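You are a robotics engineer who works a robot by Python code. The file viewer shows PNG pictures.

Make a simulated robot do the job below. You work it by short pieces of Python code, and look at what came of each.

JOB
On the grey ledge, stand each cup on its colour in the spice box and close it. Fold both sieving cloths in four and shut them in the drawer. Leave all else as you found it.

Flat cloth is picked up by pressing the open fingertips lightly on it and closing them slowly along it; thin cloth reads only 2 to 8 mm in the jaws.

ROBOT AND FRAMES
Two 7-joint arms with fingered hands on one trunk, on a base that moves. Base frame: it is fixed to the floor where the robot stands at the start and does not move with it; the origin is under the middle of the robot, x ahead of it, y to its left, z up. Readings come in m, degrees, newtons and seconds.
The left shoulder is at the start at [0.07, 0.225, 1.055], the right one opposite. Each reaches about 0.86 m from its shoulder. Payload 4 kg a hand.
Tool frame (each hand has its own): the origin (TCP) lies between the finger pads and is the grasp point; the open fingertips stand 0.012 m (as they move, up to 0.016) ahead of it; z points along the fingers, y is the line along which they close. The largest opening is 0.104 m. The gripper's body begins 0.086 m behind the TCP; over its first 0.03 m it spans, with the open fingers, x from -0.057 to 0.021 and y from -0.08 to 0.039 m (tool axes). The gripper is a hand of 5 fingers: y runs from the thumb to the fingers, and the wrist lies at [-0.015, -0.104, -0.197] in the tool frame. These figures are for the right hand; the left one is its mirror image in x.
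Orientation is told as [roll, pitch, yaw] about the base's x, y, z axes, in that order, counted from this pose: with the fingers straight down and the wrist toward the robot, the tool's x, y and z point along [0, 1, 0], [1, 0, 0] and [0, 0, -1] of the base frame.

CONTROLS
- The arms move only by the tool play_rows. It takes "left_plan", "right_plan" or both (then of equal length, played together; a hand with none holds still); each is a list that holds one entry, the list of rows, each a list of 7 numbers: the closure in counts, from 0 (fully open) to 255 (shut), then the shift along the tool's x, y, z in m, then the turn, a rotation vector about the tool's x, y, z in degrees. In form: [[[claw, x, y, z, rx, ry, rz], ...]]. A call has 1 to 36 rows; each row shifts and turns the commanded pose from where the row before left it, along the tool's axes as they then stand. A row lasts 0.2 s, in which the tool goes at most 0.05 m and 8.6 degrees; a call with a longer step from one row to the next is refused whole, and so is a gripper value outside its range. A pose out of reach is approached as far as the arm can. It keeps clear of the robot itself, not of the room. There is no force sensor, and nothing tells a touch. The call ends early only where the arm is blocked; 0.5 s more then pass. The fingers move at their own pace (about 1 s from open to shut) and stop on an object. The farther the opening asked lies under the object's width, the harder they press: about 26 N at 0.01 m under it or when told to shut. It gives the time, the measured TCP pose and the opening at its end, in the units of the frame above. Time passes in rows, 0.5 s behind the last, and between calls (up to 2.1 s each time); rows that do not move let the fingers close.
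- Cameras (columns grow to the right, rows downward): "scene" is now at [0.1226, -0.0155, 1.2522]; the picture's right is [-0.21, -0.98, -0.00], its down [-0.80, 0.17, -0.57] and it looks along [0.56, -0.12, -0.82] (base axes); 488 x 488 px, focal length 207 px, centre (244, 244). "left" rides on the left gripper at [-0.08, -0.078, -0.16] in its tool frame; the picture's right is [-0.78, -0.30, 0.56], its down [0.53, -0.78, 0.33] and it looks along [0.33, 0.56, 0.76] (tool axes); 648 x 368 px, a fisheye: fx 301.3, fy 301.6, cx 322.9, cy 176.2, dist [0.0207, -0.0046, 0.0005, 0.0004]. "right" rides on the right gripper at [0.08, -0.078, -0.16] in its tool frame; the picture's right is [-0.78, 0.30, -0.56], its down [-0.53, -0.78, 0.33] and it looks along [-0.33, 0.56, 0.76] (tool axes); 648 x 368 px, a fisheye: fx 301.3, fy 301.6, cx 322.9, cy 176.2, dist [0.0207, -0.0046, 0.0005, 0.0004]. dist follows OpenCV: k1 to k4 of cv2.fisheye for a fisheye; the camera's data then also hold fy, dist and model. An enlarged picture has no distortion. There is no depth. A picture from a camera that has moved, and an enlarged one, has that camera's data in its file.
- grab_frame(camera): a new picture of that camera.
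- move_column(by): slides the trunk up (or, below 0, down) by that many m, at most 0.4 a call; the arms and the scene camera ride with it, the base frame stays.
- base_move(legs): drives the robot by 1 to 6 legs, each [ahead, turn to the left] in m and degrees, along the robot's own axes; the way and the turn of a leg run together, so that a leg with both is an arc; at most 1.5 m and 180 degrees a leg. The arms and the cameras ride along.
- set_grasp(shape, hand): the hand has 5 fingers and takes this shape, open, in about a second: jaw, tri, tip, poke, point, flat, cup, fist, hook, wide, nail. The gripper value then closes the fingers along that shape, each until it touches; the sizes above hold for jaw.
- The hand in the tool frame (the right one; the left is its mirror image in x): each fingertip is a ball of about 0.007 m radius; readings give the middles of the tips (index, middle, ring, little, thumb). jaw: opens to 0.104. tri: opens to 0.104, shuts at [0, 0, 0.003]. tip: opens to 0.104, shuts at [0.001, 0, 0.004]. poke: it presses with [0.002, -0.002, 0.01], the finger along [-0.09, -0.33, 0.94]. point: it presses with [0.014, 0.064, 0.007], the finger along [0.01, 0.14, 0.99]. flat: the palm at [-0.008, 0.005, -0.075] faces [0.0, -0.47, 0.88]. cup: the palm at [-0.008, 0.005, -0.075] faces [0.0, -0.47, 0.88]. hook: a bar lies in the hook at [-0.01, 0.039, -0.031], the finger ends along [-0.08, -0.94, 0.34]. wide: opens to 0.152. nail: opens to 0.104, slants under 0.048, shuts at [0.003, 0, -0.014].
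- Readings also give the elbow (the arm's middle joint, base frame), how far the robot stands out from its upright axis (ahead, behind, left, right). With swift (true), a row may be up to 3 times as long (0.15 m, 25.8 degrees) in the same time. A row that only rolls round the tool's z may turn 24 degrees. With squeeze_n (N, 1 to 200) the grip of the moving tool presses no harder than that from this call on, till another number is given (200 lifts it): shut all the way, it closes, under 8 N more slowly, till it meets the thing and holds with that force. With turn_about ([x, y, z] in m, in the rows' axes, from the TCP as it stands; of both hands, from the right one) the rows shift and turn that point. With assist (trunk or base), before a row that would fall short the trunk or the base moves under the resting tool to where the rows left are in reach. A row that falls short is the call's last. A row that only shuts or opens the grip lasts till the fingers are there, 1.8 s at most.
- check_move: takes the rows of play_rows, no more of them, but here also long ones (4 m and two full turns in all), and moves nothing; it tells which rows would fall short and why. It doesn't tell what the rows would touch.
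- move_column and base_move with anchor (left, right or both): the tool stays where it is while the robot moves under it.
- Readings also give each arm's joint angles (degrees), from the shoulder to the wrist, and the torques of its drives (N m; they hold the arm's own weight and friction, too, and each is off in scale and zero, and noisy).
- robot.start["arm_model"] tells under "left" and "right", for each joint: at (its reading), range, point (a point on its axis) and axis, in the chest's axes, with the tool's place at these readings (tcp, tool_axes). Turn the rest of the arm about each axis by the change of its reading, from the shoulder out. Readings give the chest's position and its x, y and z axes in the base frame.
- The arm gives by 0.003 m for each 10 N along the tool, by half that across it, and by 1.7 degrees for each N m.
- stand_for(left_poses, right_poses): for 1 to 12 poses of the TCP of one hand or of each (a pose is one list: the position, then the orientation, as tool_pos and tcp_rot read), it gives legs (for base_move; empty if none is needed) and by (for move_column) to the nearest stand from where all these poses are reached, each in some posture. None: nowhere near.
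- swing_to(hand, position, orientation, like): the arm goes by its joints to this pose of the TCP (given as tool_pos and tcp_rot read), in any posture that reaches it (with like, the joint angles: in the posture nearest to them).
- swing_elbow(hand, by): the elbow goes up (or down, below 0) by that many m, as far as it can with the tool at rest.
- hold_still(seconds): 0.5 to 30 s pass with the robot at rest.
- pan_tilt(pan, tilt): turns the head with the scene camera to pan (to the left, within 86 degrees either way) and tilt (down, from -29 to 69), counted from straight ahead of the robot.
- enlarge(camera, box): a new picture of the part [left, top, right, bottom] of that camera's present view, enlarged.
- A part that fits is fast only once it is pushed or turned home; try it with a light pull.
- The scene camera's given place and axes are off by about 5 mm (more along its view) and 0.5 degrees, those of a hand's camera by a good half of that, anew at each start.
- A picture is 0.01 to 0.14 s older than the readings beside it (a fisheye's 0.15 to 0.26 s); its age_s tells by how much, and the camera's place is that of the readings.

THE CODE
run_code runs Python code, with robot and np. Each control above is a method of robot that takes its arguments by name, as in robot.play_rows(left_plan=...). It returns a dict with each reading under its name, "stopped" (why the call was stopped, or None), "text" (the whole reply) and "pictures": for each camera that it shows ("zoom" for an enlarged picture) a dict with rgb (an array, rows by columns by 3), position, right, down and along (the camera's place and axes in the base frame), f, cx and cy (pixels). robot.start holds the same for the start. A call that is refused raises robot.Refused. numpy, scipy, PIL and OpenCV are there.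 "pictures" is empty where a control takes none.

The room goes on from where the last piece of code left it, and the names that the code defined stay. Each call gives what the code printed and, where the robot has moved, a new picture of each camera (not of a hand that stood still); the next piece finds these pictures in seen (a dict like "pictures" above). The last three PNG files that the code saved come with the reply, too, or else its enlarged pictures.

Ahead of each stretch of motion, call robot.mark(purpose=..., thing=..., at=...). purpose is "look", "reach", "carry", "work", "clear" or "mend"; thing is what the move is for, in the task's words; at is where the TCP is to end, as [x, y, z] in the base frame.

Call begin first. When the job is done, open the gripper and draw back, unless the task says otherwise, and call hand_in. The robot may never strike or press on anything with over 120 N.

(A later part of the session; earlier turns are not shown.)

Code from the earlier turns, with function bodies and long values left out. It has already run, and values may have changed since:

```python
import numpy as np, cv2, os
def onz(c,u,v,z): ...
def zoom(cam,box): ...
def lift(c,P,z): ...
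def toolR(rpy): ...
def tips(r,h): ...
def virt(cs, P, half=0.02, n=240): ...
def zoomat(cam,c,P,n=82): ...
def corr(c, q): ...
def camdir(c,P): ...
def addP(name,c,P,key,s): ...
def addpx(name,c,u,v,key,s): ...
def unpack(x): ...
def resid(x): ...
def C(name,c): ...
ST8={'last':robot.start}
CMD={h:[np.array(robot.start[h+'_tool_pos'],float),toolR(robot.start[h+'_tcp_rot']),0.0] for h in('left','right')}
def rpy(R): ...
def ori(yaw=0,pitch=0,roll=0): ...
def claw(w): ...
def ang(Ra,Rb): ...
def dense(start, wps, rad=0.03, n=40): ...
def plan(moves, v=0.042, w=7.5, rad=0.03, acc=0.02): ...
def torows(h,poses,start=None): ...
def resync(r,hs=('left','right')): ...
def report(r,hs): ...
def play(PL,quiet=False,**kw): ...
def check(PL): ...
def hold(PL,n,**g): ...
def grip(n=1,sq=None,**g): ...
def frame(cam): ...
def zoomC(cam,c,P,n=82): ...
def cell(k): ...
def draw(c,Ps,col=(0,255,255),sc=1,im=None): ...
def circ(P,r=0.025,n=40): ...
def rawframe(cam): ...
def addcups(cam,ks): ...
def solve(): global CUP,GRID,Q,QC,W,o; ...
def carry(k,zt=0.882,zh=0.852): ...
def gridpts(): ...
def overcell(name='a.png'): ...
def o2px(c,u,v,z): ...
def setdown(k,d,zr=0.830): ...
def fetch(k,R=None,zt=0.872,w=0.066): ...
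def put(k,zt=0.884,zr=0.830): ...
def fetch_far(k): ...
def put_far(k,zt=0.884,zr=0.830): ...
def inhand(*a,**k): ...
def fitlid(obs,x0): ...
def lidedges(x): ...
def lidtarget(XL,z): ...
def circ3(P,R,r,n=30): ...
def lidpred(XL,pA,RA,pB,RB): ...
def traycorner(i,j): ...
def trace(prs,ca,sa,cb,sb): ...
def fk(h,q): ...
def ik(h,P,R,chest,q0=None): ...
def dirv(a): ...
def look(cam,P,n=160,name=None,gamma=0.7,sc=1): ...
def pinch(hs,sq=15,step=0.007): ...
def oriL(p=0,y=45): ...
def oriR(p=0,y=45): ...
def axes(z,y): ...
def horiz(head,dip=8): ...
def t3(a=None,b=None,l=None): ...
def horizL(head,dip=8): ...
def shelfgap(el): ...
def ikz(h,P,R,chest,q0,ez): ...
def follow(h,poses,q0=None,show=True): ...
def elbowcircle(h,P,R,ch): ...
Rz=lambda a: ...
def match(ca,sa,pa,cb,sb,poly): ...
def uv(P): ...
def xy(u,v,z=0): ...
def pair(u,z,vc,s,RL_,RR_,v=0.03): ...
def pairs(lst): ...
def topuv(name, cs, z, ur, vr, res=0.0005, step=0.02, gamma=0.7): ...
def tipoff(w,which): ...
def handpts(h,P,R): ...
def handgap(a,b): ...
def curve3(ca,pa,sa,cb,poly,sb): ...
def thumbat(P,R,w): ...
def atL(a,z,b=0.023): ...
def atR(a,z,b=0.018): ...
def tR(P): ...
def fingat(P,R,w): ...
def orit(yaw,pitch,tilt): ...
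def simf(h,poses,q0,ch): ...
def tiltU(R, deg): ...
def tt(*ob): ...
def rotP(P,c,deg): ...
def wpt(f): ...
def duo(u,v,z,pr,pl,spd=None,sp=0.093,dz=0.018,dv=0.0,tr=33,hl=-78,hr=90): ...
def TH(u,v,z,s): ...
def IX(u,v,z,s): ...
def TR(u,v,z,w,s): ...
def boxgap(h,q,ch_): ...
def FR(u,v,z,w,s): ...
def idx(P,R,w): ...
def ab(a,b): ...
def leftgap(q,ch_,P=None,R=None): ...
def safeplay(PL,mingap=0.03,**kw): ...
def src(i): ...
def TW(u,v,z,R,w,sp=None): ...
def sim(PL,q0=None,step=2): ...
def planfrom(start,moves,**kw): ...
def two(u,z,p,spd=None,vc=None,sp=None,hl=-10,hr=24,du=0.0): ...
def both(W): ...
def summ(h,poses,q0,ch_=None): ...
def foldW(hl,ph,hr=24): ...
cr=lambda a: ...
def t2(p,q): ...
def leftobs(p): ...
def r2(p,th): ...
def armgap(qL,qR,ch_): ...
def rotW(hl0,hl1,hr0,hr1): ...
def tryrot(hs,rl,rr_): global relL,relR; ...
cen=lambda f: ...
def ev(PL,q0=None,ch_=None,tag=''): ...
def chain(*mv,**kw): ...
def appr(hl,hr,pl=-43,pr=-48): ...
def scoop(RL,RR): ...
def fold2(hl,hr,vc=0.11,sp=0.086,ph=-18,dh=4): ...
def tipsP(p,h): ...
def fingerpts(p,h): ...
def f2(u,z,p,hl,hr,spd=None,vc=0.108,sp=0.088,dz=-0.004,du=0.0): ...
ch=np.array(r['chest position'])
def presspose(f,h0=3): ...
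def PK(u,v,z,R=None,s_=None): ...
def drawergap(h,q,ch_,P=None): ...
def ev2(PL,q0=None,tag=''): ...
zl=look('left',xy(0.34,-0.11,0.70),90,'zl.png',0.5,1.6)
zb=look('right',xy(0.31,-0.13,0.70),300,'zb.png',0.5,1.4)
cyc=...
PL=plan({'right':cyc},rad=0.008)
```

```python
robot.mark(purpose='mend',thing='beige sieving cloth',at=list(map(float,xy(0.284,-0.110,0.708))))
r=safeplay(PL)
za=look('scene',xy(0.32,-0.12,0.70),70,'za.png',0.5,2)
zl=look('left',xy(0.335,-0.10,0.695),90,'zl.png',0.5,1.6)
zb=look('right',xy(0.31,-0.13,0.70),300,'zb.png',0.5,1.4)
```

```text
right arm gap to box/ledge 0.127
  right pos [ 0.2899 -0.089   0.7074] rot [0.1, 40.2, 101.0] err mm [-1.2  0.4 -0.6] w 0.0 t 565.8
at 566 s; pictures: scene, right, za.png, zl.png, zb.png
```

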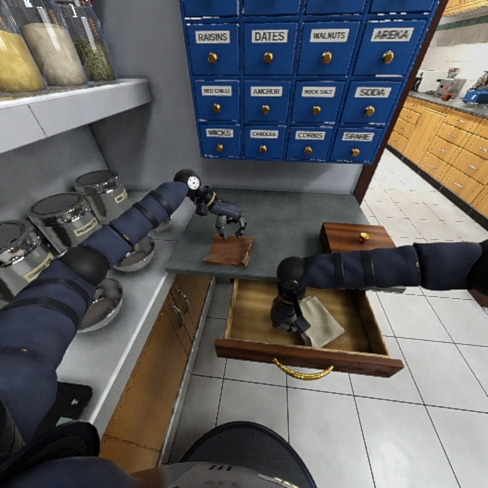

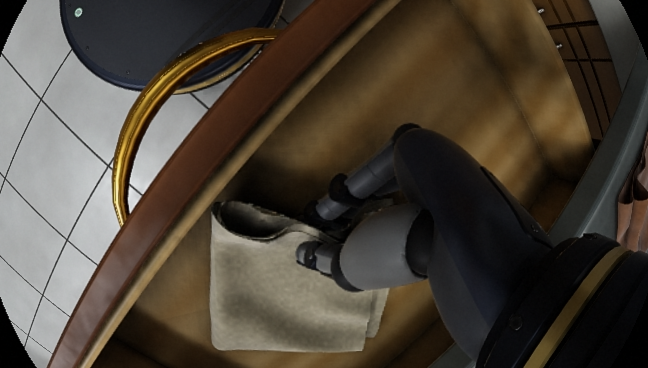

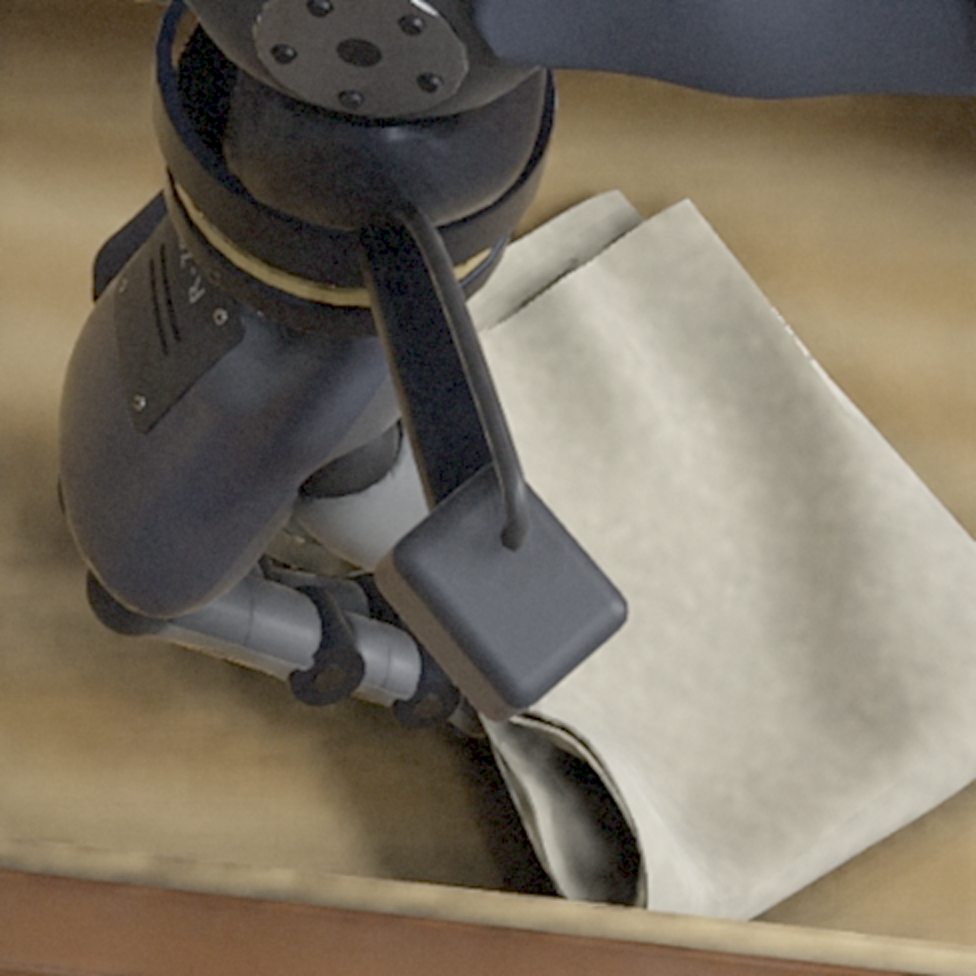

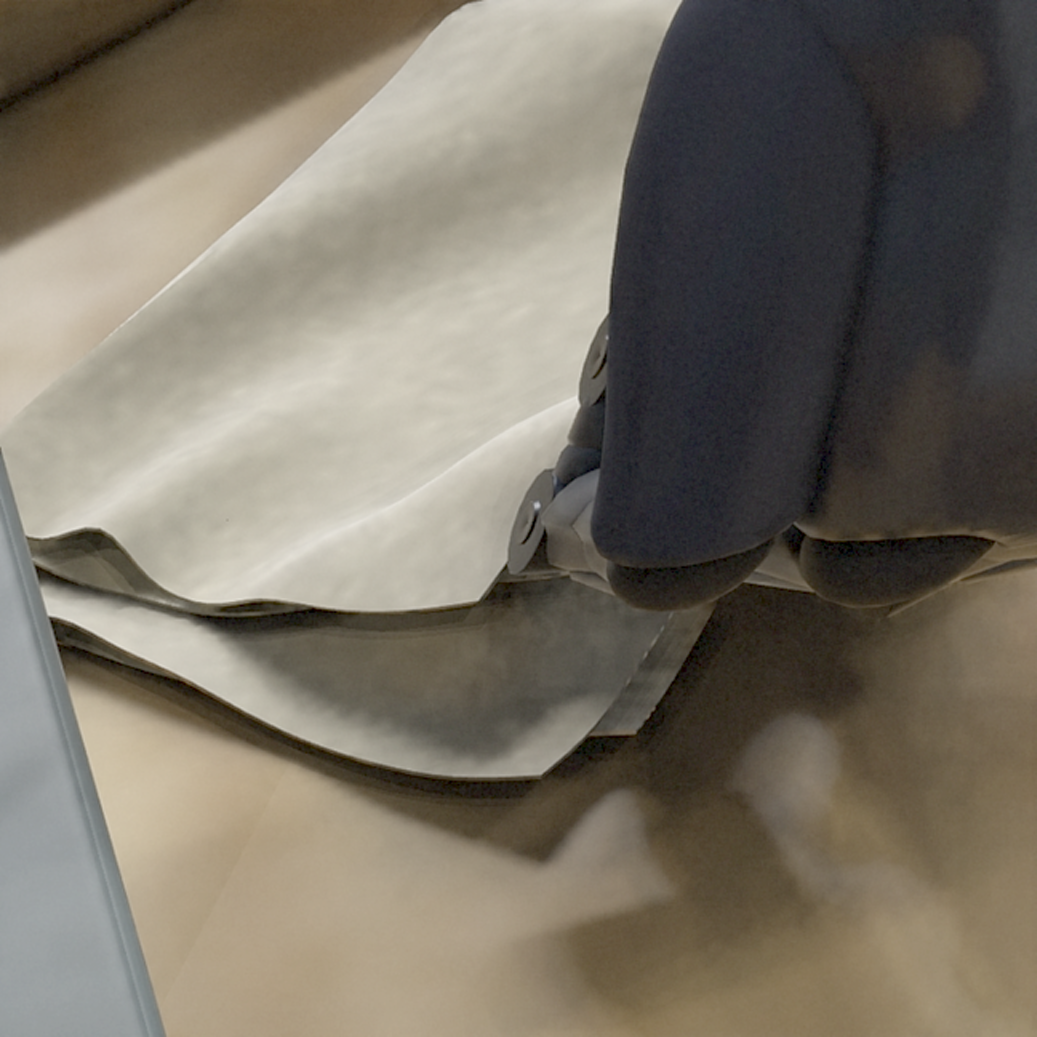

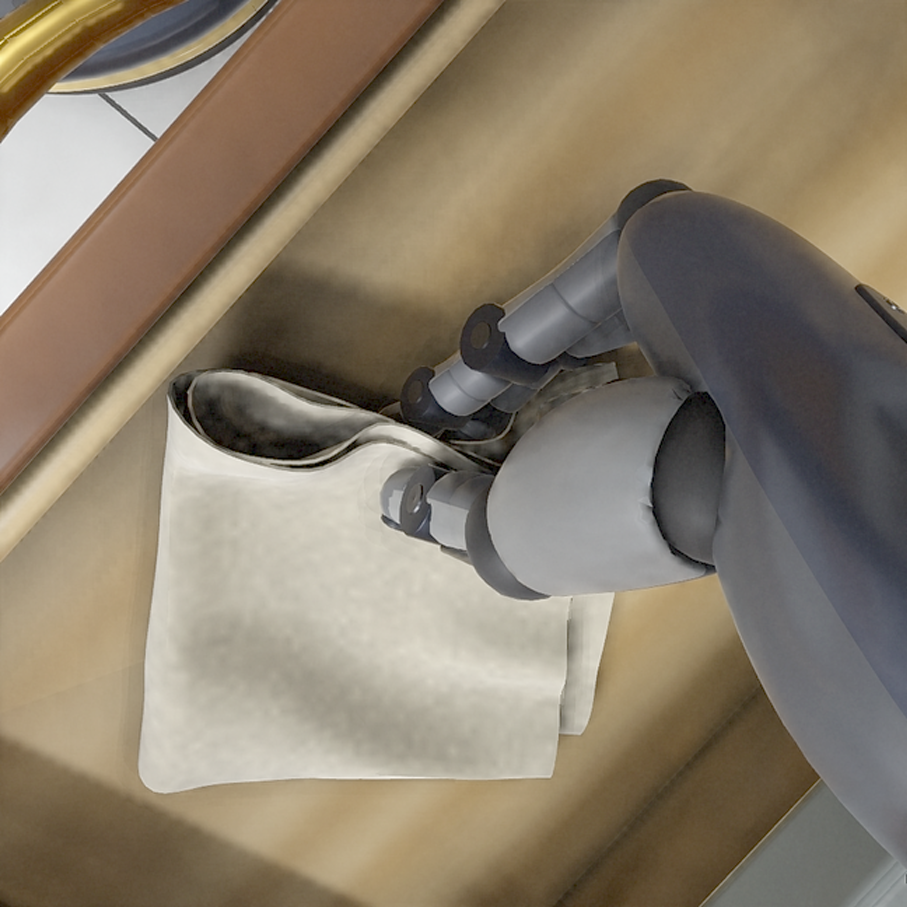

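```python
for nm,p in (('centre corner',(150,790)),('far top',(552,777)),('far low',(583,735)),('spine lead',(170,385))): print(nm,np.round(uv(onz(zb,p[0]/1.4,p[1]/1.4,0.69 if nm!='spine lead' else 0.715)),3))
for nm,p in (('c2',(540,777)),('c3',(636,735))): print(nm,np.round(uv(onz(zl,p[0]/1.6,p[1]/1.6,0.686)),3))
print('top corner',[np.round(uv(onz(zl,480/1.6,600/1.6,z_)),3).tolist() for z_ in (0.70,0.71,0.72)])
rel=[(xy(0.284,-0.110,0.709),ori(101,40),claw(0.02),0.006),(xy(0.277,-0.072,0.715),ori(101,38),claw(0.024),0.012),(xy(0.283,-0.062,0.752),ori(103,26),claw(0.03),0.025),(xy(0.305,-0.125,0.765),ori(112,5),claw(0.045),0.03)]
P0=[(CMD['right'][0],CMD['right'][1],claw(w)) for w in (0.010,0.017)]
PL=planfrom({'right':P0[-1]},{'right':rel},rad=0.012);PL={'right':P0+PL['right']};q=ev2(PL)
for h0_,h1_ in ((112,82),(100,70),(60,30),(30,0)):
    sl=[(xy(0.312,-0.150,0.72),ori(h0_,-0.8),claw(0.05),None),(xy(0.312,-0.150,0.695),ori(h0_,-0.8),claw(0.05),0.01),(xy(0.318,-0.218,0.695),ori(h1_,-0.8),claw(0.05),0.012)]
    P2=planfrom({'right':PL['right'][-1]},{'right':sl},rad=0.005);ev2(P2,q,tag=str(h0_))
```

```text
centre corner [ 0.298 -0.246]
far top [ 0.409 -0.177]
far low [ 0.406 -0.158]
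spine lead [ 0.219 -0.134]
c2 [ 0.323 -0.061]
c3 [ 0.31  -0.064]
top corner [[0.325, -0.091], [0.328, -0.082], [0.331, -0.073]]
 14 armgap 9.000
      right {'lim': 33, 'j6': [-69, -62], 'ez': [1.02, 1.06], 'err': 0, 'qend': [83, 42, -96, 101, 111, -63, -61], 'gap': 0.093}
       right drawer gap [0.036, 0.036, 0.039, 0.041, 0.04, 0.039, 0.043, 0.051, 0.055, 0.053, 0.051, 0.049, 0.047, 0.046]
112 20 armgap 9.000
      right {'lim': 44, 'j6': [-63, -44], 'ez': [0.98, 1.01], 'err': 0, 'qend': [73, 58, -97, 100, 109, -44, -55], 'gap': 0.02}
       right drawer gap [0.035, 0.021, 0.015, 0.013, 0.012, 0.013, 0.015, 0.015, 0.015, 0.014, 0.014, 0.013, 0.013, 0.012, 0.012, 0.012, 0.012, 0.011, 0.011, 0.011]
100 20 armgap 9.000
      right {'lim': 39, 'j6': [-61, -36], 'ez': [0.98, 1.02], 'err': 0, 'qend': [75, 61, -100, 105, 99, -36, -36], 'gap': 0.037}
       right drawer gap [0.038, 0.023, 0.017, 0.016, 0.016, 0.016, 0.015, 0.015, 0.015, 0.014, 0.014, 0.014, 0.014, 0.014, 0.013, 0.013, 0.013, 0.014, 0.014, 0.014]
60 25 armgap 9.000
      right {'lim': 25, 'j6': [-61, -35], 'ez': [0.98, 1.02], 'err': 0, 'qend': [65, 63, -93, 119, 41, -44, 44], 'gap': 0.091}
       right drawer gap [0.044, 0.038, 0.033, 0.029, 0.025, 0.023, 0.023, 0.024, 0.023, 0.023, 0.023, 0.024, 0.023, 0.023, 0.022, 0.021, 0.021, 0.02, 0.019, 0.019, 0.018, 0.018, 0.018, 0.017, 0.017]
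30 29 armgap 9.000
      right {'lim': 20, 'j6': [-70, -41], 'ez': [0.95, 1.02], 'err': 0, 'qend': [60, 56, -88, 124, 25, -70, 80], 'gap': 0.093}
       right drawer gap [0.045, 0.041, 0.037, 0.034, 0.032, 0.031, 0.03, 0.03, 0.029, 0.026, 0.025, 0.024, 0.023, 0.023, 0.023, 0.023, 0.022, 0.022, 0.022, 0.022, 0.022, 0.022, 0.022, 0.022, 0.022, 0.022, 0.022, 0.022, 0.02]
at 566 s; pictures: none, as the robot has not moved
```

```python
rel=[(xy(0.284,-0.110,0.709),ori(101,40),claw(0.02),0.006),(xy(0.277,-0.072,0.715),ori(101,38),claw(0.024),0.012),(xy(0.283,-0.062,0.755),ori(100,26),claw(0.03),0.025),(xy(0.305,-0.13,0.765),ori(96,3),claw(0.05),0.03)]
PL=planfrom({'right':P0[-1]},{'right':rel},rad=0.012);PL={'right':P0+PL['right']};q=ev2(PL)
robot.mark(purpose='clear',thing='beige sieving cloth',at=list(map(float,xy(0.305,-0.13,0.765))))
r=safeplay(PL)
za=look('scene',xy(0.31,-0.15,0.69),80,'za.png',0.6,2)
zl=look('left',xy(0.32,-0.12,0.695),120,'zl.png',0.5,1.4)
zb=look('right',xy(0.31,-0.15,0.69),300,'zb.png',0.6,1.4)
```

```text
14 armgap 9.000
      right {'lim': 33, 'j6': [-69, -54], 'ez': [1.02, 1.06], 'err': 0, 'qend': [83, 47, -97, 106, 107, -54, -46], 'gap': 0.102}
       right drawer gap [0.036, 0.036, 0.039, 0.041, 0.039, 0.039, 0.045, 0.053, 0.054, 0.052, 0.049, 0.047, 0.045, 0.044]
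right arm gap to box/ledge 0.102
  right pos [ 0.3129 -0.1072  0.7649] rot [0.0, 3.2, 95.8] err mm [-0.6  0.7 -0.1] w 0.0485 t 570.5
at 571 s; pictures: scene, right, za.png, zl.png, zb.png
```

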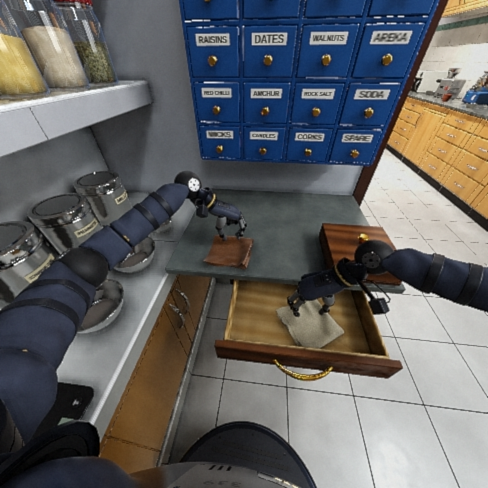

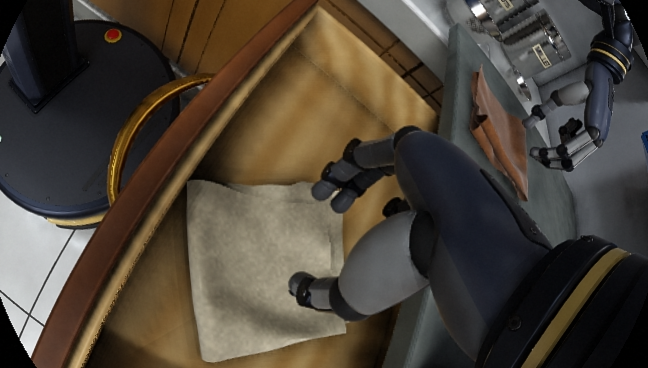

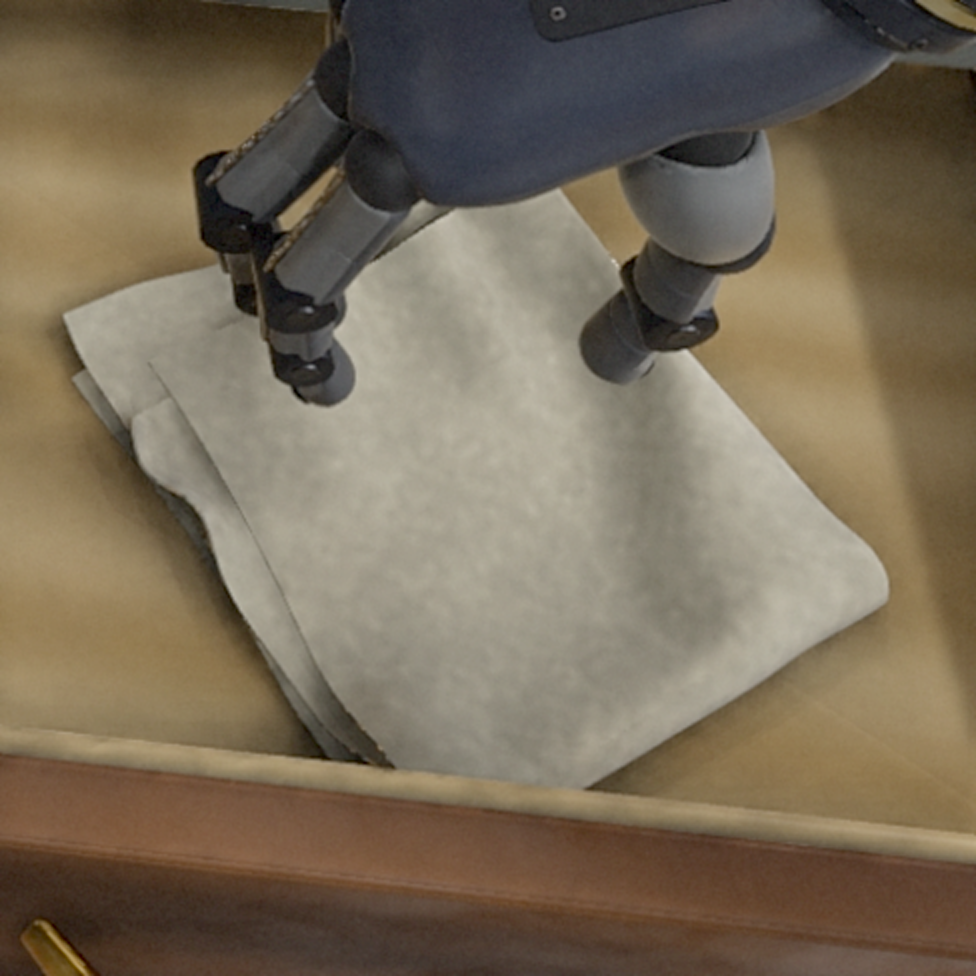

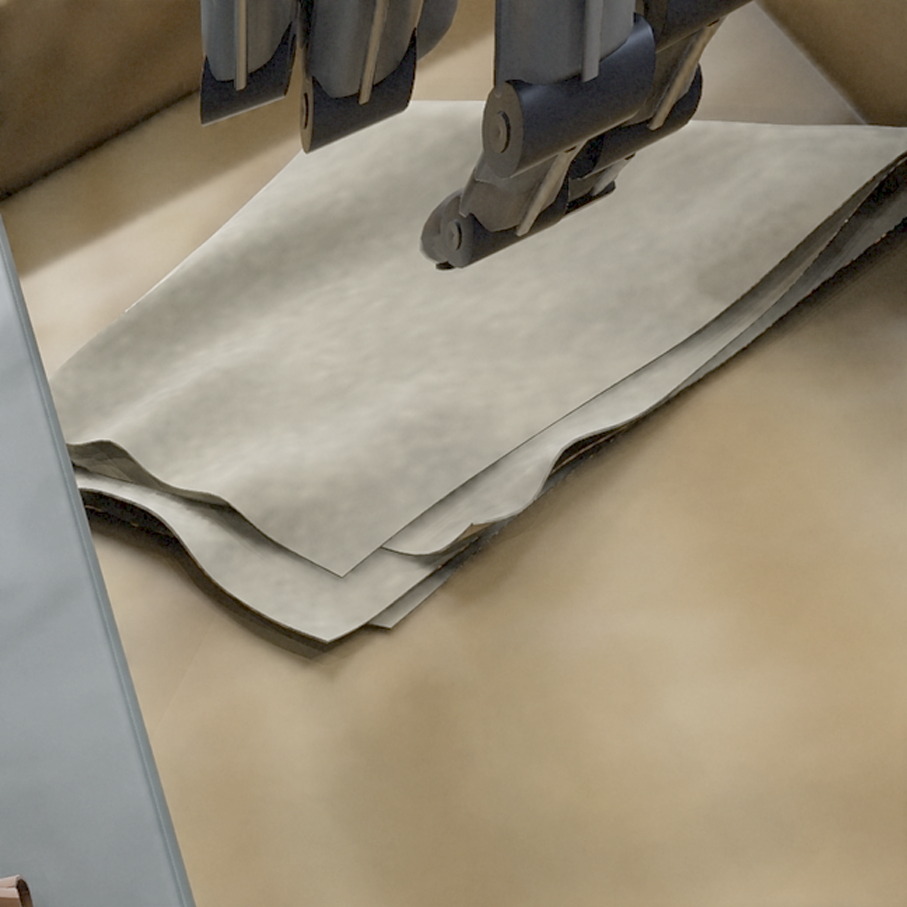

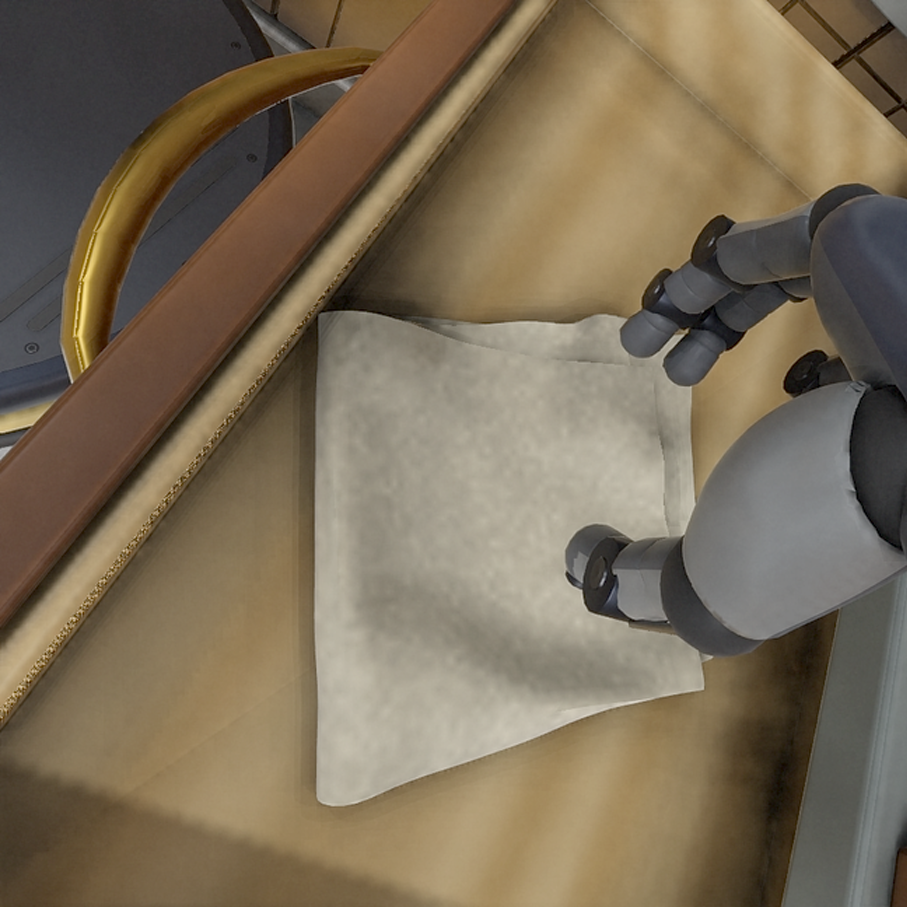

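```python
print('c3');tt((za,(73,378),2),(zl,(392,628),1.4))
print('c2');tt((za,(64,316),2),(zl,(328,641),1.4))
print('top');tt((za,(149,362),2),(zl,(341,575),1.4))
for nm,p,z_ in (('centre corner',(325,800),0.69),('far top',(704,688),0.69),('spine lead',(319,313),0.70)): print(nm,np.round(uv(onz(zb,p[0]/1.4,p[1]/1.4,z_)),3))
dn=[(xy(0.312,-0.152,0.72),ori(93,-0.8),claw(0.05),None),(xy(0.312,-0.152,0.6955),ori(93,-0.8),claw(0.05),0.01)]
PL=plan({'right':dn},rad=0.01);q=ev2(PL)
sl=[(xy(0.312,-0.220,0.695),ori(60,-0.8),claw(0.05),0.012)]
P2=planfrom({'right':PL['right'][-1]},{'right':sl},w=5);q2=ev2(P2,q)
print(ST8['last']['left_joint angles'],ST8['last']['left_elbow'])
for h0_,h1_ in ((18,-72),(5,-85),(-5,-95)):
    wl=[(xy(0.49,0.145,0.83),ori(h0_,-0.8),claw(0.04),None),(xy(0.49,0.145,0.7972),ori(h0_,-0.8),claw(0.04),0.01),(xy(0.505,0.08,0.7972),ori((h0_+h1_)/2,-0.8),claw(0.04),0.012),(xy(0.50,0.035,0.7972),ori(h1_,-0.8),claw(0.04),0.012),(xy(0.46,0.035,0.7972),ori(h1_,-0.8),claw(0.04),0.012)]
    P3=plan({'left':wl},rad=0.008);ev(P3,tag=str(h0_))
    o=follow('left',P3['left'],show=False);print('   leftgap',round(min(leftgap(q_,ch) for q_,e in o),3))
```

```text
c3
[ 0.3268 -0.0497] 0.6905 [0.0016, 0.0016]
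c2
[ 0.3405 -0.0471] 0.6963 [0.0013, 0.0013]
top
[ 0.3324 -0.069 ] 0.6928 [0.001, 0.001]
centre corner [ 0.293 -0.238]
far top [ 0.407 -0.168]
spine lead [ 0.215 -0.125]
 5 armgap 9.000
      right {'lim': 39, 'j6': [-52, -47], 'ez': [0.99, 1.02], 'err': 0, 'qend': [74, 49, -98, 100, 108, -47, -56], 'gap': 0.047}
       right drawer gap [0.032, 0.018, 0.016, 0.016, 0.016]
 24 armgap 9.000
      right {'lim': 34, 'j6': [-46, -32], 'ez': [0.99, 1.01], 'err': 0, 'qend': [76, 63, -103, 110, 84, -32, -15], 'gap': 0.049}
       right drawer gap [0.016, 0.016, 0.016, 0.016, 0.017, 0.017, 0.017, 0.017, 0.017, 0.018, 0.018, 0.018, 0.019, 0.019, 0.019, 0.02, 0.02, 0.021, 0.021, 0.021, 0.022, 0.021, 0.019, 0.018]
[67.7, 32.4, -54.8, 71.3, 84.5, -71.8, -33.3] [0.2, 0.389, 0.957]
18 61 armgap 9.000
      left {'lim': 21, 'j6': [-94, -64], 'ez': [0.92, 0.96], 'err': 0, 'qend': [64, 29, -58, 81, 82, -70, -30], 'shelf': 0.158, 'gap': 0.069}
   leftgap 0.067
5 59 armgap 9.000
      left {'lim': 30, 'j6': [-85, -64], 'ez': [0.92, 0.96], 'err': 0, 'qend': [65, 25, -57, 73, 89, -76, -47], 'shelf': 0.157, 'gap': 0.072}
   leftgap 0.07
-5 58 armgap 9.000
      left {'lim': 32, 'j6': [-83, -65], 'ez': [0.93, 0.96], 'err': 0, 'qend': [67, 22, -57, 67, 93, -82, -59], 'shelf': 0.156, 'gap': 0.074}
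   leftgap 0.073
at 571 s; pictures: none, as the robot has not moved
```

```python
print([ (j['range']) for j in robot.start['arm_model']['left']['joints']] if 'joints' in robot.start['arm_model']['left'] else robot.start['arm_model']['left'])
for h0_,h1_ in ((60,-120),(45,-135),(30,-150),(20,-130)):
    wl=[(xy(0.47,0.115,0.83),ori(-10,-0.8),claw(0.04),None),(xy(0.46,0.115,0.83),ori(h0_,-0.8),claw(0.04),None),(xy(0.46,0.115,0.7972),ori(h0_,-0.8),claw(0.04),0.01),(xy(0.49,0.08,0.7972),ori((h0_+h1_)/2,-0.8),claw(0.04),0.012),(xy(0.50,0.035,0.7972),ori(h1_,-0.8),claw(0.04),0.012),(xy(0.46,0.035,0.7972),ori(h1_,-0.8),claw(0.04),0.012)]
    P3=plan({'left':wl},rad=0.008);ev(P3,tag=str(h0_))
    o=follow('left',P3['left'],show=False);print('   leftgap',round(min(leftgap(q_,ch) for q_,e in o),3))
```

```text
{'at': [32.27, 12.1, -14.29, 119.04, 11.29, -110.98, 19.56], 'range': [[-66.0, 170.0], [-23.0, 147.0], [-147.0, 147.0], [2.0, 144.0], [-164.0, 164.0], [-115.0, 115.0], [-172.0, 172.0]], 'point': [[0.0699, 0.1551, 0.0001], [0.0699, 0.2251, 0.0001], [0.1216, 0.2458, -0.0818], [0.2591, 0.2894, -0.2633], [0.3248, 0.2597, -0.1922], [0.4274, 0.1938, -0.0203], [0.4605, 0.1938, -0.0642]], 'axis': [[0.0, -1.0, 0.0001], [0.8454, 0.0, 0.5341], [-0.5222, -0.2096, 0.8267], [-0.1001, -0.9476, -0.3035], [-0.4869, 0.3126, -0.8156], [-0.268, -0.9422, -0.2012], [-0.6019, 0.0007, 0.7986]], 'slides': [False, False, False, False, False, False, False], 'tcp': [0.5319, 0.1787, -0.2175], 'tool_axes': [[0.0007, 1.0, -0.0003], [1.0, -0.0007, 0.0001], [0.0001, -0.0003, -1.0]]}
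60 109 armgap 9.000
      left {'lim': 0, 'j6': [-115, -47], 'ez': [0.93, 1.03], 'err': 0, 'qend': [80, 16, -79, 49, 115, -89, -89], 'shelf': 0.093, 'gap': 0.075}
   leftgap 0.073
45 107 armgap 9.000
      left {'lim': 0, 'j6': [-115, -58], 'ez': [0.93, 1.02], 'err': 6, 'qend': [80, 8, -74, 35, 109, -101, -105], 'shelf': 0.142, 'gap': 0.074}
   leftgap 0.073
30 105 armgap 9.000
      left {'lim': 4, 'j6': [-111, -63], 'ez': [0.92, 1.03], 'err': 13, 'qend': [83, -3, -81, 15, 109, -111, -128], 'shelf': 0.16, 'gap': 0.066}
   leftgap 0.065
20 89 armgap 9.000
      left {'lim': 5, 'j6': [-103, -64], 'ez': [0.91, 1.02], 'err': 3, 'qend': [76, 9, -64, 40, 100, -101, -98], 'shelf': 0.16, 'gap': 0.061}
   leftgap 0.059
at 571 s; pictures: none, as the robot has not moved
```

```python
dn=[(xy(0.312,-0.152,0.72),ori(93,-0.8),claw(0.05),None),(xy(0.312,-0.152,0.6955),ori(93,-0.8),claw(0.05),0.008)]
PL=plan({'right':dn},rad=0.01)
r0=ST8['last'];print(r0['right_fingertips'])
robot.mark(purpose='reach',thing='beige sieving cloth',at=list(map(float,xy(0.312,-0.152,0.6955))))
r=safeplay(PL)
print(r['right_fingertips']);print(np.round(tips(r,'right'),4))
print({k:v for k,v in r.items() if 'torq' in k and 'right' in k})
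zl=look('left',xy(0.312,-0.15,0.69),90,'zl.png',0.5,1.4)
zb=look('right',xy(0.312,-0.152,0.69),220,'zb.png',0.6,1.4)
```

```text
[[0.0088, 0.0324, 0.0035], [-0.0088, 0.0319, 0.0046], [-0.0256, -0.0066, -0.0553], [-0.0361, -0.0095, -0.0624], [-0.0008, -0.0318, 0.0026]]
right arm gap to box/ledge 0.047
  right pos [ 0.3211 -0.1278  0.7   ] rot [-0.1, -0.5, 92.8] err mm [-1.   1.5  4.5] w 0.0498 t 572.2
[[0.0088, 0.0324, 0.0035], [-0.0088, 0.0319, 0.0046], [-0.0256, -0.0066, -0.0553], [-0.0361, -0.0095, -0.0624], [-0.0003, -0.0325, 0.0035]]
[[ 0.3107 -0.0958  0.6968]
 [ 0.3283 -0.0955  0.6957]
 [ 0.3469 -0.1336  0.7553]
 [ 0.3575 -0.1361  0.7624]
 [ 0.323  -0.1602  0.6962]]
{'right_joint torques': [10.42, 0.42, 3.89, 0.83, -0.02, 0.2, -0.09]}
at 572 s; pictures: scene, right, zl.png, zb.png
```

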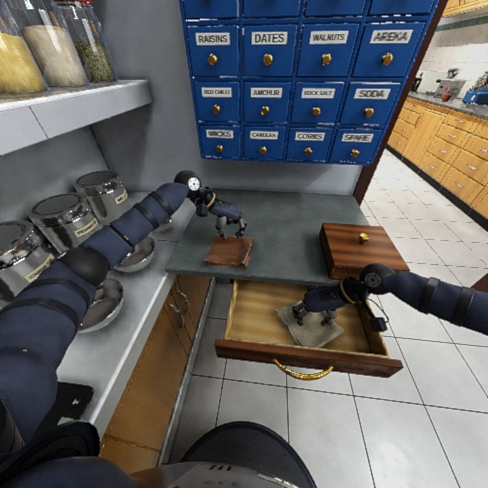

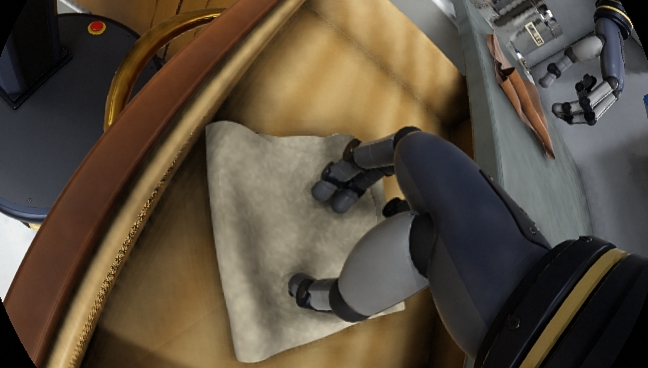

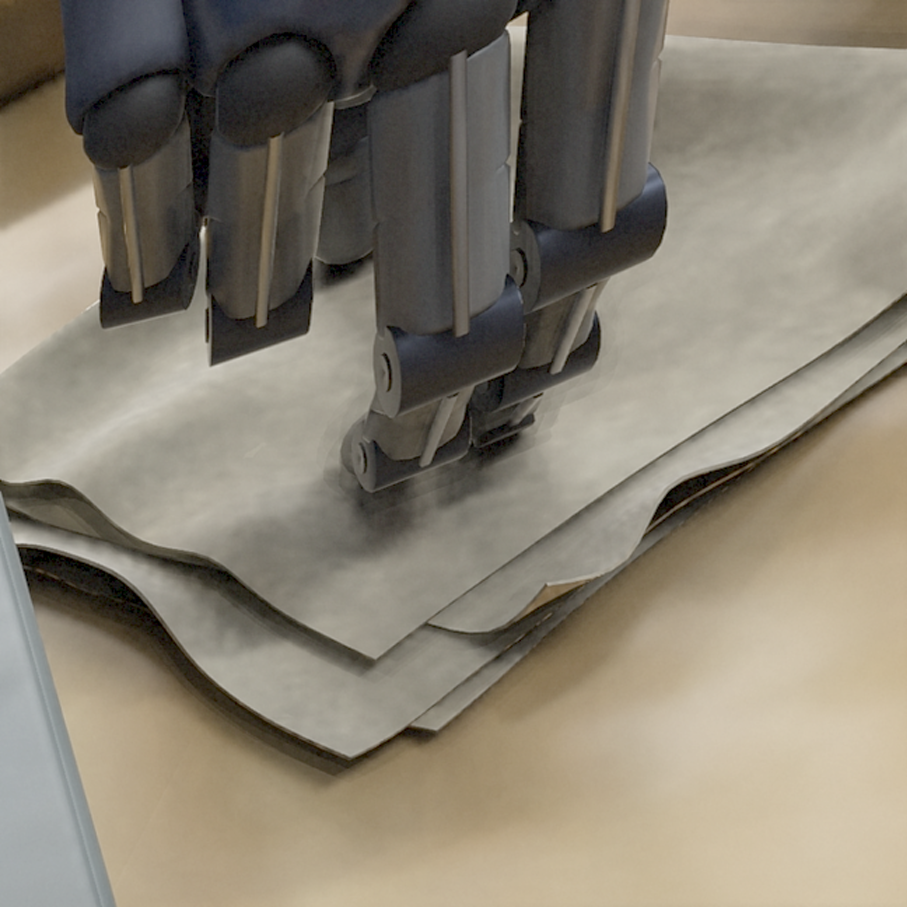

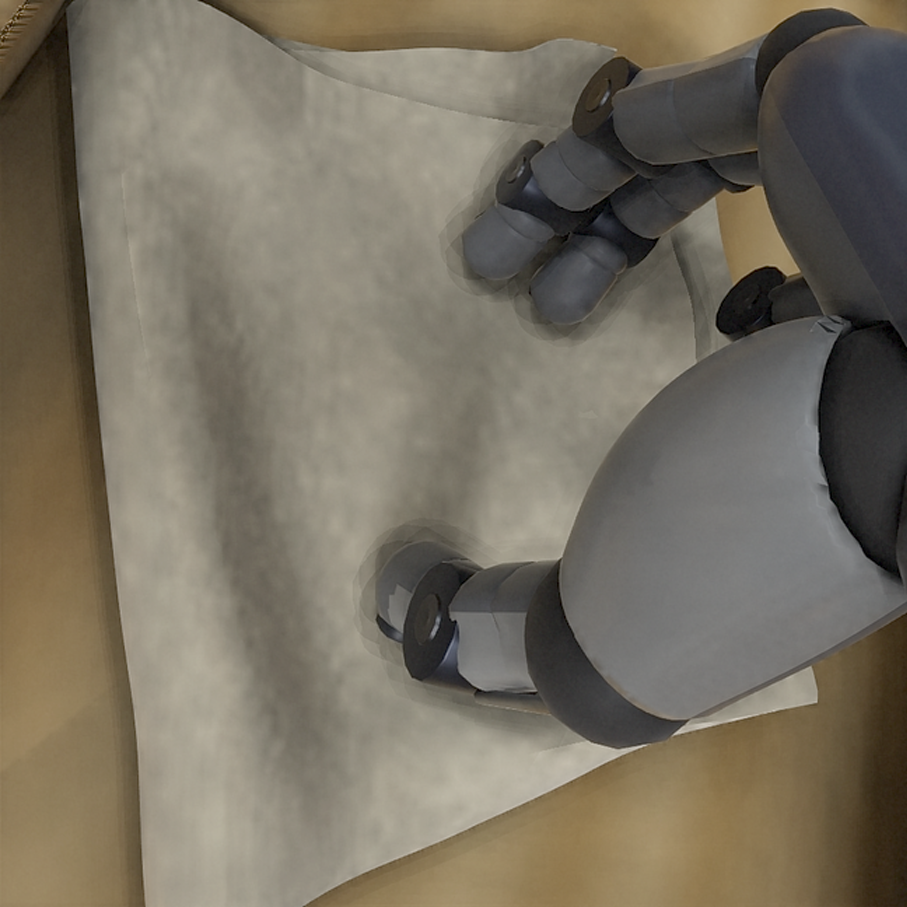

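```python
cL=frame('left');cS=frame('scene');cR=frame('right')
zl=look('left',xy(0.485,0.115,0.79),260,'zl.png',0.7,1.4)
za=look('scene',xy(0.485,0.115,0.79),70,'za.png',0.7,2)
zb=look('right',xy(0.485,0.10,0.795),130,'zb.png',0.7,1.5)
```

```text
at 572 s; pictures: zl.png, za.png, zb.png
```

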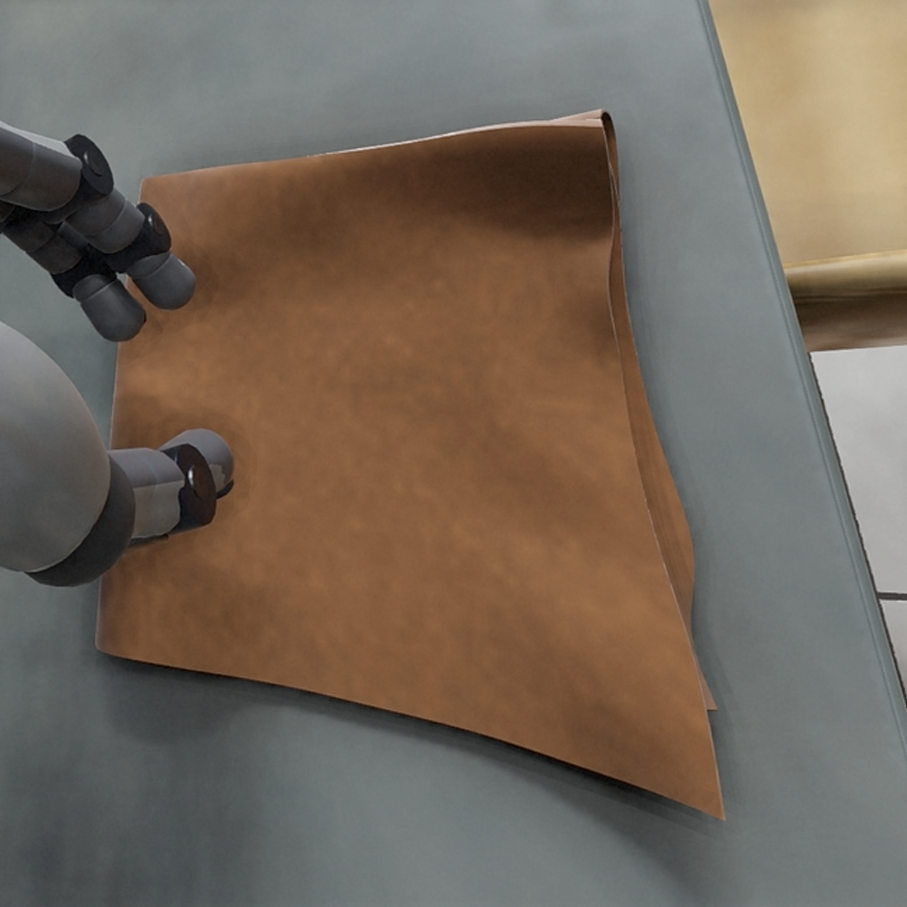

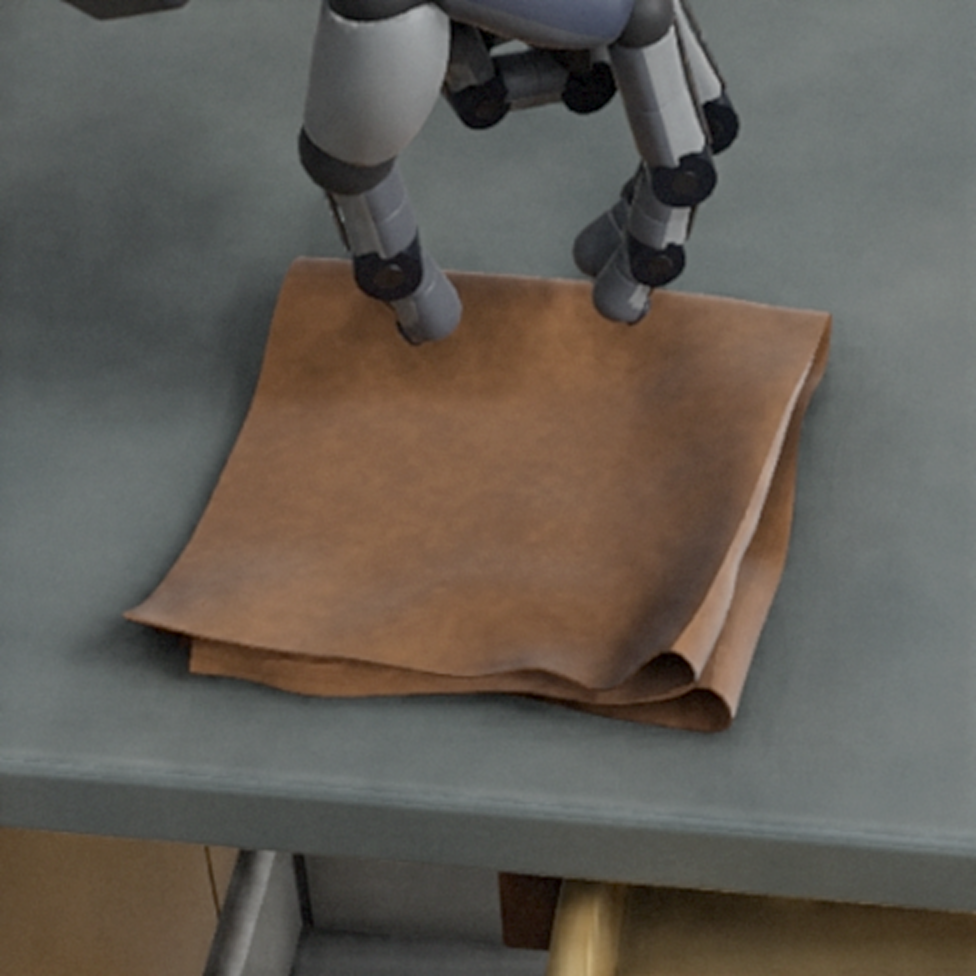

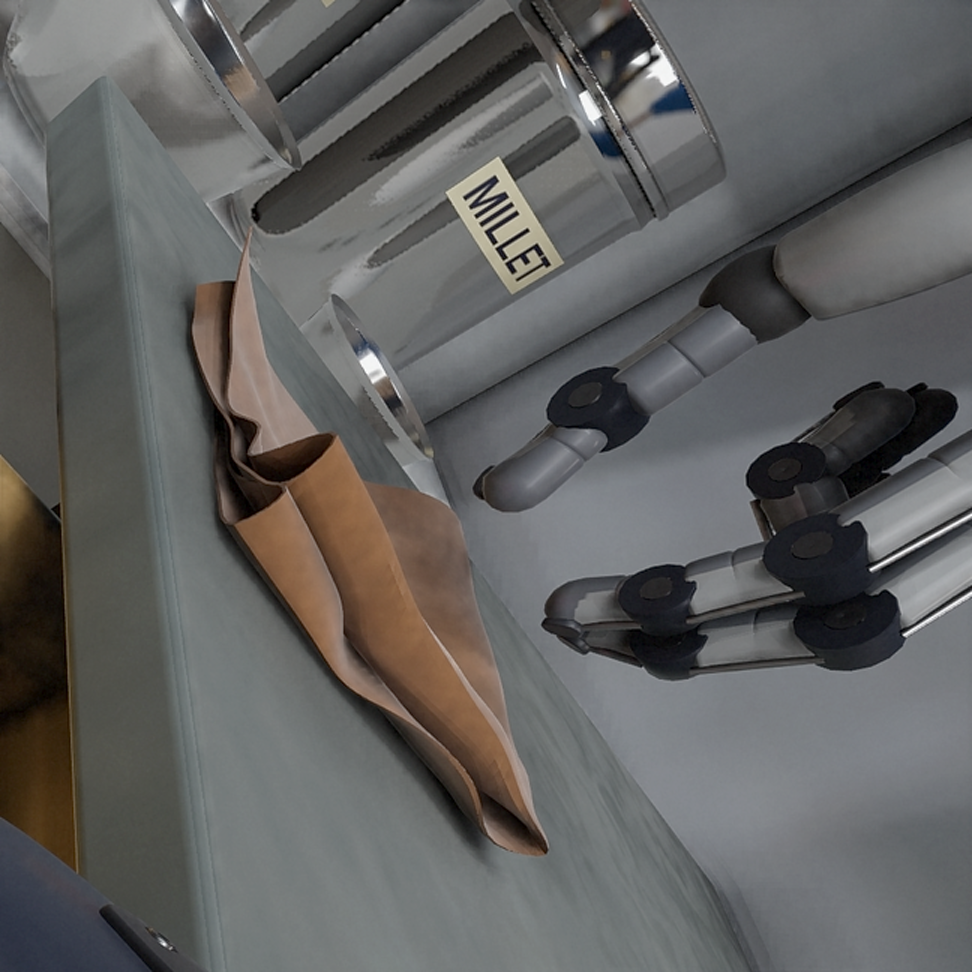

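```python
print('centre corner');Bc=tt((zl,(143,180),1.4),(za,(830,314),2),(zb,(547,852),1.5))
print('far left');Bf=tt((zl,(99,648),1.4),(za,(298,260),2))
print('front left top');Bl=tt((zl,(724,820),1.4),(za,(124,615),2),(zb,(251,224),1.5))
print('front left low');Bl2=tt((zl,(716,709),1.4),(za,(191,672),2),(zb,(197,285),1.5))
print('low loop');Bo=tt((za,(733,715),2),(zb,(240,522),1.5))
print('up loop');Bo2=tt((za,(682,652),2),(zb,(335,433),1.5))
print('mid up loop');curve3(zb,[(385,530),(415,610),(470,690)],1.5,za,[(682,652),(720,570),(760,470),(800,380),(828,320)],2)
print('mid low loop');curve3(zb,[(320,560),(345,635),(410,720)],1.5,za,[(733,715),(760,620),(785,540),(797,450),(825,370)],2)
```

```text
centre corner
[0.5501 0.0436] 0.7983 [0.0012, 0.0011, 0.0003]
far left
[0.5507 0.1809] 0.8031 [0.0007, 0.0007]
front left top
[0.4191 0.1915] 0.8065 [0.0008, 0.0011, 0.0008]
front left low
[0.418  0.1777] 0.7906 [0.0007, 0.0011, 0.0006]
low loop
[0.4169 0.0539] 0.7917 [0.0015, 0.0015]
up loop
[0.4154 0.0648] 0.8131 [0.0011, 0.0011]
mid up loop
(385, 530) [0.4419 0.0602] 0.8099 0.0
(415, 610) [0.4655 0.0571] 0.8057 0.0
(470, 690) [0.4927 0.0524] 0.8053 0.0
mid low loop
(320, 560) [0.4338 0.0506] 0.7988 0.0
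(345, 635) [0.4564 0.049 ] 0.7937 0.0
(410, 720) [0.4892 0.0469] 0.7933 0.0
at 572 s; pictures: none, as the robot has not moved
```

```python
zB=0.6978
wr1=[(xy(0.312,-0.153,zB),ori(93,-0.8),claw(0.05),0.006),(xy(0.312,-0.220,zB),ori(60,-0.8),claw(0.05),0.011),(xy(0.312,-0.220,0.715),ori(60,-0.8),claw(0.05),0.012),(xy(0.310,-0.19,0.775),ori(52,-10),claw(0.05),0.03)]
wl1=[(xy(0.49,0.148,0.832),ori(-8,-0.8),claw(0.04),None),(xy(0.486,0.153,0.815),ori(5,-0.8),claw(0.04),0.02)]
PL1=plan({'right':wr1,'left':wl1},rad=0.003);q1=ev2(PL1)
RRp=ori(20,-50)
wl2=[(xy(0.486,0.153,0.7972),ori(5,-0.8),claw(0.04),0.008),(xy(0.503,0.095,0.7972),ori(-36,-0.8),claw(0.04),0.016),(xy(0.497,0.040,0.7972),ori(-76,-0.8),claw(0.04),0.016),(xy(0.465,0.025,0.7972),ori(-80.5,-0.8),claw(0.04),0.012)]
wr2=[(xy(0.31,-0.10,0.805),ori(34,-30),claw(0.052),None),TW(0.335,0.022,0.772,RRp,0.054,0.03),TW(0.345,0.026,0.770,RRp,0.054,0.01)]
PL2=planfrom({h:PL1[h][-1] for h in PL1},{'left':wl2,'right':wr2},rad=0.006);q2=ev2(PL2,q1)
o=follow('left',PL1['left']+PL2['left'],show=False);print('   leftgap',round(min(leftgap(q_,ch) for q_,e in o),3))
wr3=[TW(0.383,0.036,0.769,RRp,0.054,0.012)]
PL3=planfrom({'right':PL2['right'][-1]},{'right':wr3});PL3['left']=[PL2['left'][-1]]*len(PL3['right']);q3=ev2(PL3,q2)
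```

```text
22 armgap 0.235
      right {'lim': 21, 'j6': [-46, -31], 'ez': [0.99, 1.02], 'err': 0, 'qend': [79, 68, -98, 123, 70, -31, 8], 'gap': 0.05}
      left {'lim': 31, 'j6': [-84, -68], 'ez': [0.93, 0.96], 'err': 0, 'qend': [61, 39, -58, 101, 38, -84, 55], 'shelf': 0.154, 'gap': 0.079}
       right drawer gap [0.016, 0.016, 0.016, 0.017, 0.017, 0.017, 0.017, 0.018, 0.018, 0.019, 0.019, 0.02, 0.02, 0.021, 0.022, 0.022, 0.021, 0.023, 0.024, 0.032, 0.042, 0.044]
       left drawer gap [0.082, 0.082, 0.082, 0.083, 0.083, 0.083, 0.083, 0.084, 0.082, 0.078, 0.074, 0.07, 0.067, 0.067, 0.067, 0.067, 0.067, 0.067, 0.067, 0.067, 0.067, 0.067]
 34 armgap 0.059
      left {'lim': 31, 'j6': [-84, -64], 'ez': [0.93, 0.94], 'err': 0, 'qend': [65, 25, -58, 74, 87, -74, -42], 'shelf': 0.174, 'gap': 0.072}
      right {'lim': 7, 'j6': [-65, -30], 'ez': [0.8, 1.02], 'err': 0, 'qend': [35, 23, -77, 118, -41, -65, 77], 'gap': 0.167}
       left drawer gap [0.059, 0.051, 0.049, 0.049, 0.049, 0.049, 0.049, 0.049, 0.049, 0.049, 0.049, 0.049, 0.049, 0.049, 0.049, 0.049, 0.049, 0.049, 0.049, 0.049, 0.049, 0.049, 0.049, 0.049, 0.049, 0.049, 0.049, 0.049, 0.049, 0.049, 0.049, 0.049, 0.049, 0.049]
       right drawer gap [0.048, 0.057, 0.063, 0.062, 0.06, 0.058, 0.054, 0.05, 0.049, 0.044, 0.04, 0.04, 0.04, 0.04, 0.04, 0.04, 0.04, 0.04, 0.04, 0.04, 0.04, 0.04, 0.04, 0.04, 0.04, 0.04, 0.04, 0.04, 0.04, 0.04, 0.04, 0.04, 0.04, 0.04]
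   leftgap 0.072
 4 armgap 0.020
      right {'lim': 28, 'j6': [-64, -61], 'ez': [0.8, 0.81], 'err': 0, 'qend': [38, 20, -75, 111, -39, -61, 78], 'gap': 0.163}
      left {'lim': 41, 'j6': [-74, -74], 'ez': [0.93, 0.93], 'err': 0, 'qend': [65, 25, -58, 74, 87, -74, -42], 'shelf': 0.21, 'gap': 0.087}
       right drawer gap [0.035, 0.031, 0.028, 0.025]
       left drawer gap [0.049, 0.049, 0.049, 0.049]
at 572 s; pictures: none, as the robot has not moved
```

```python
robot.mark(purpose='work',thing='beige sieving cloth',at=list(map(float,xy(0.312,-0.220,zB))))
r=safeplay(PL1)
za=look('scene',xy(0.31,-0.2,0.69),90,'za.png',0.6,2)
zl=look('left',xy(0.486,0.12,0.79),300,'zl.png',0.6,1.2)
zb=look('right',xy(0.31,-0.215,0.69),300,'zb.png',0.6,1.4)
```

```text
left arm gap to counter things 0.079
right arm gap to box/ledge 0.050
elbow gap predicted 0.155, worst posture 0.064, end elbow [0.17 0.42 0.93] [ 61.  39. -58. 101.  38. -84.  55.]
  right pos [ 0.3213 -0.1671  0.7759] rot [-0.2, -9.8, 51.9] err mm [-1.5  0.2  0.9] w 0.0502 t 577.3
  left pos [0.4742 0.189  0.8139] rot [-0.1, -0.8, 5.0] err mm [ 0.4  1.6 -1.1] w 0.0386 t 577.3
  left elbow [0.168, 0.423, 0.936] gap 0.166
at 577 s; pictures: scene, right, left, za.png, zl.png, zb.png
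```

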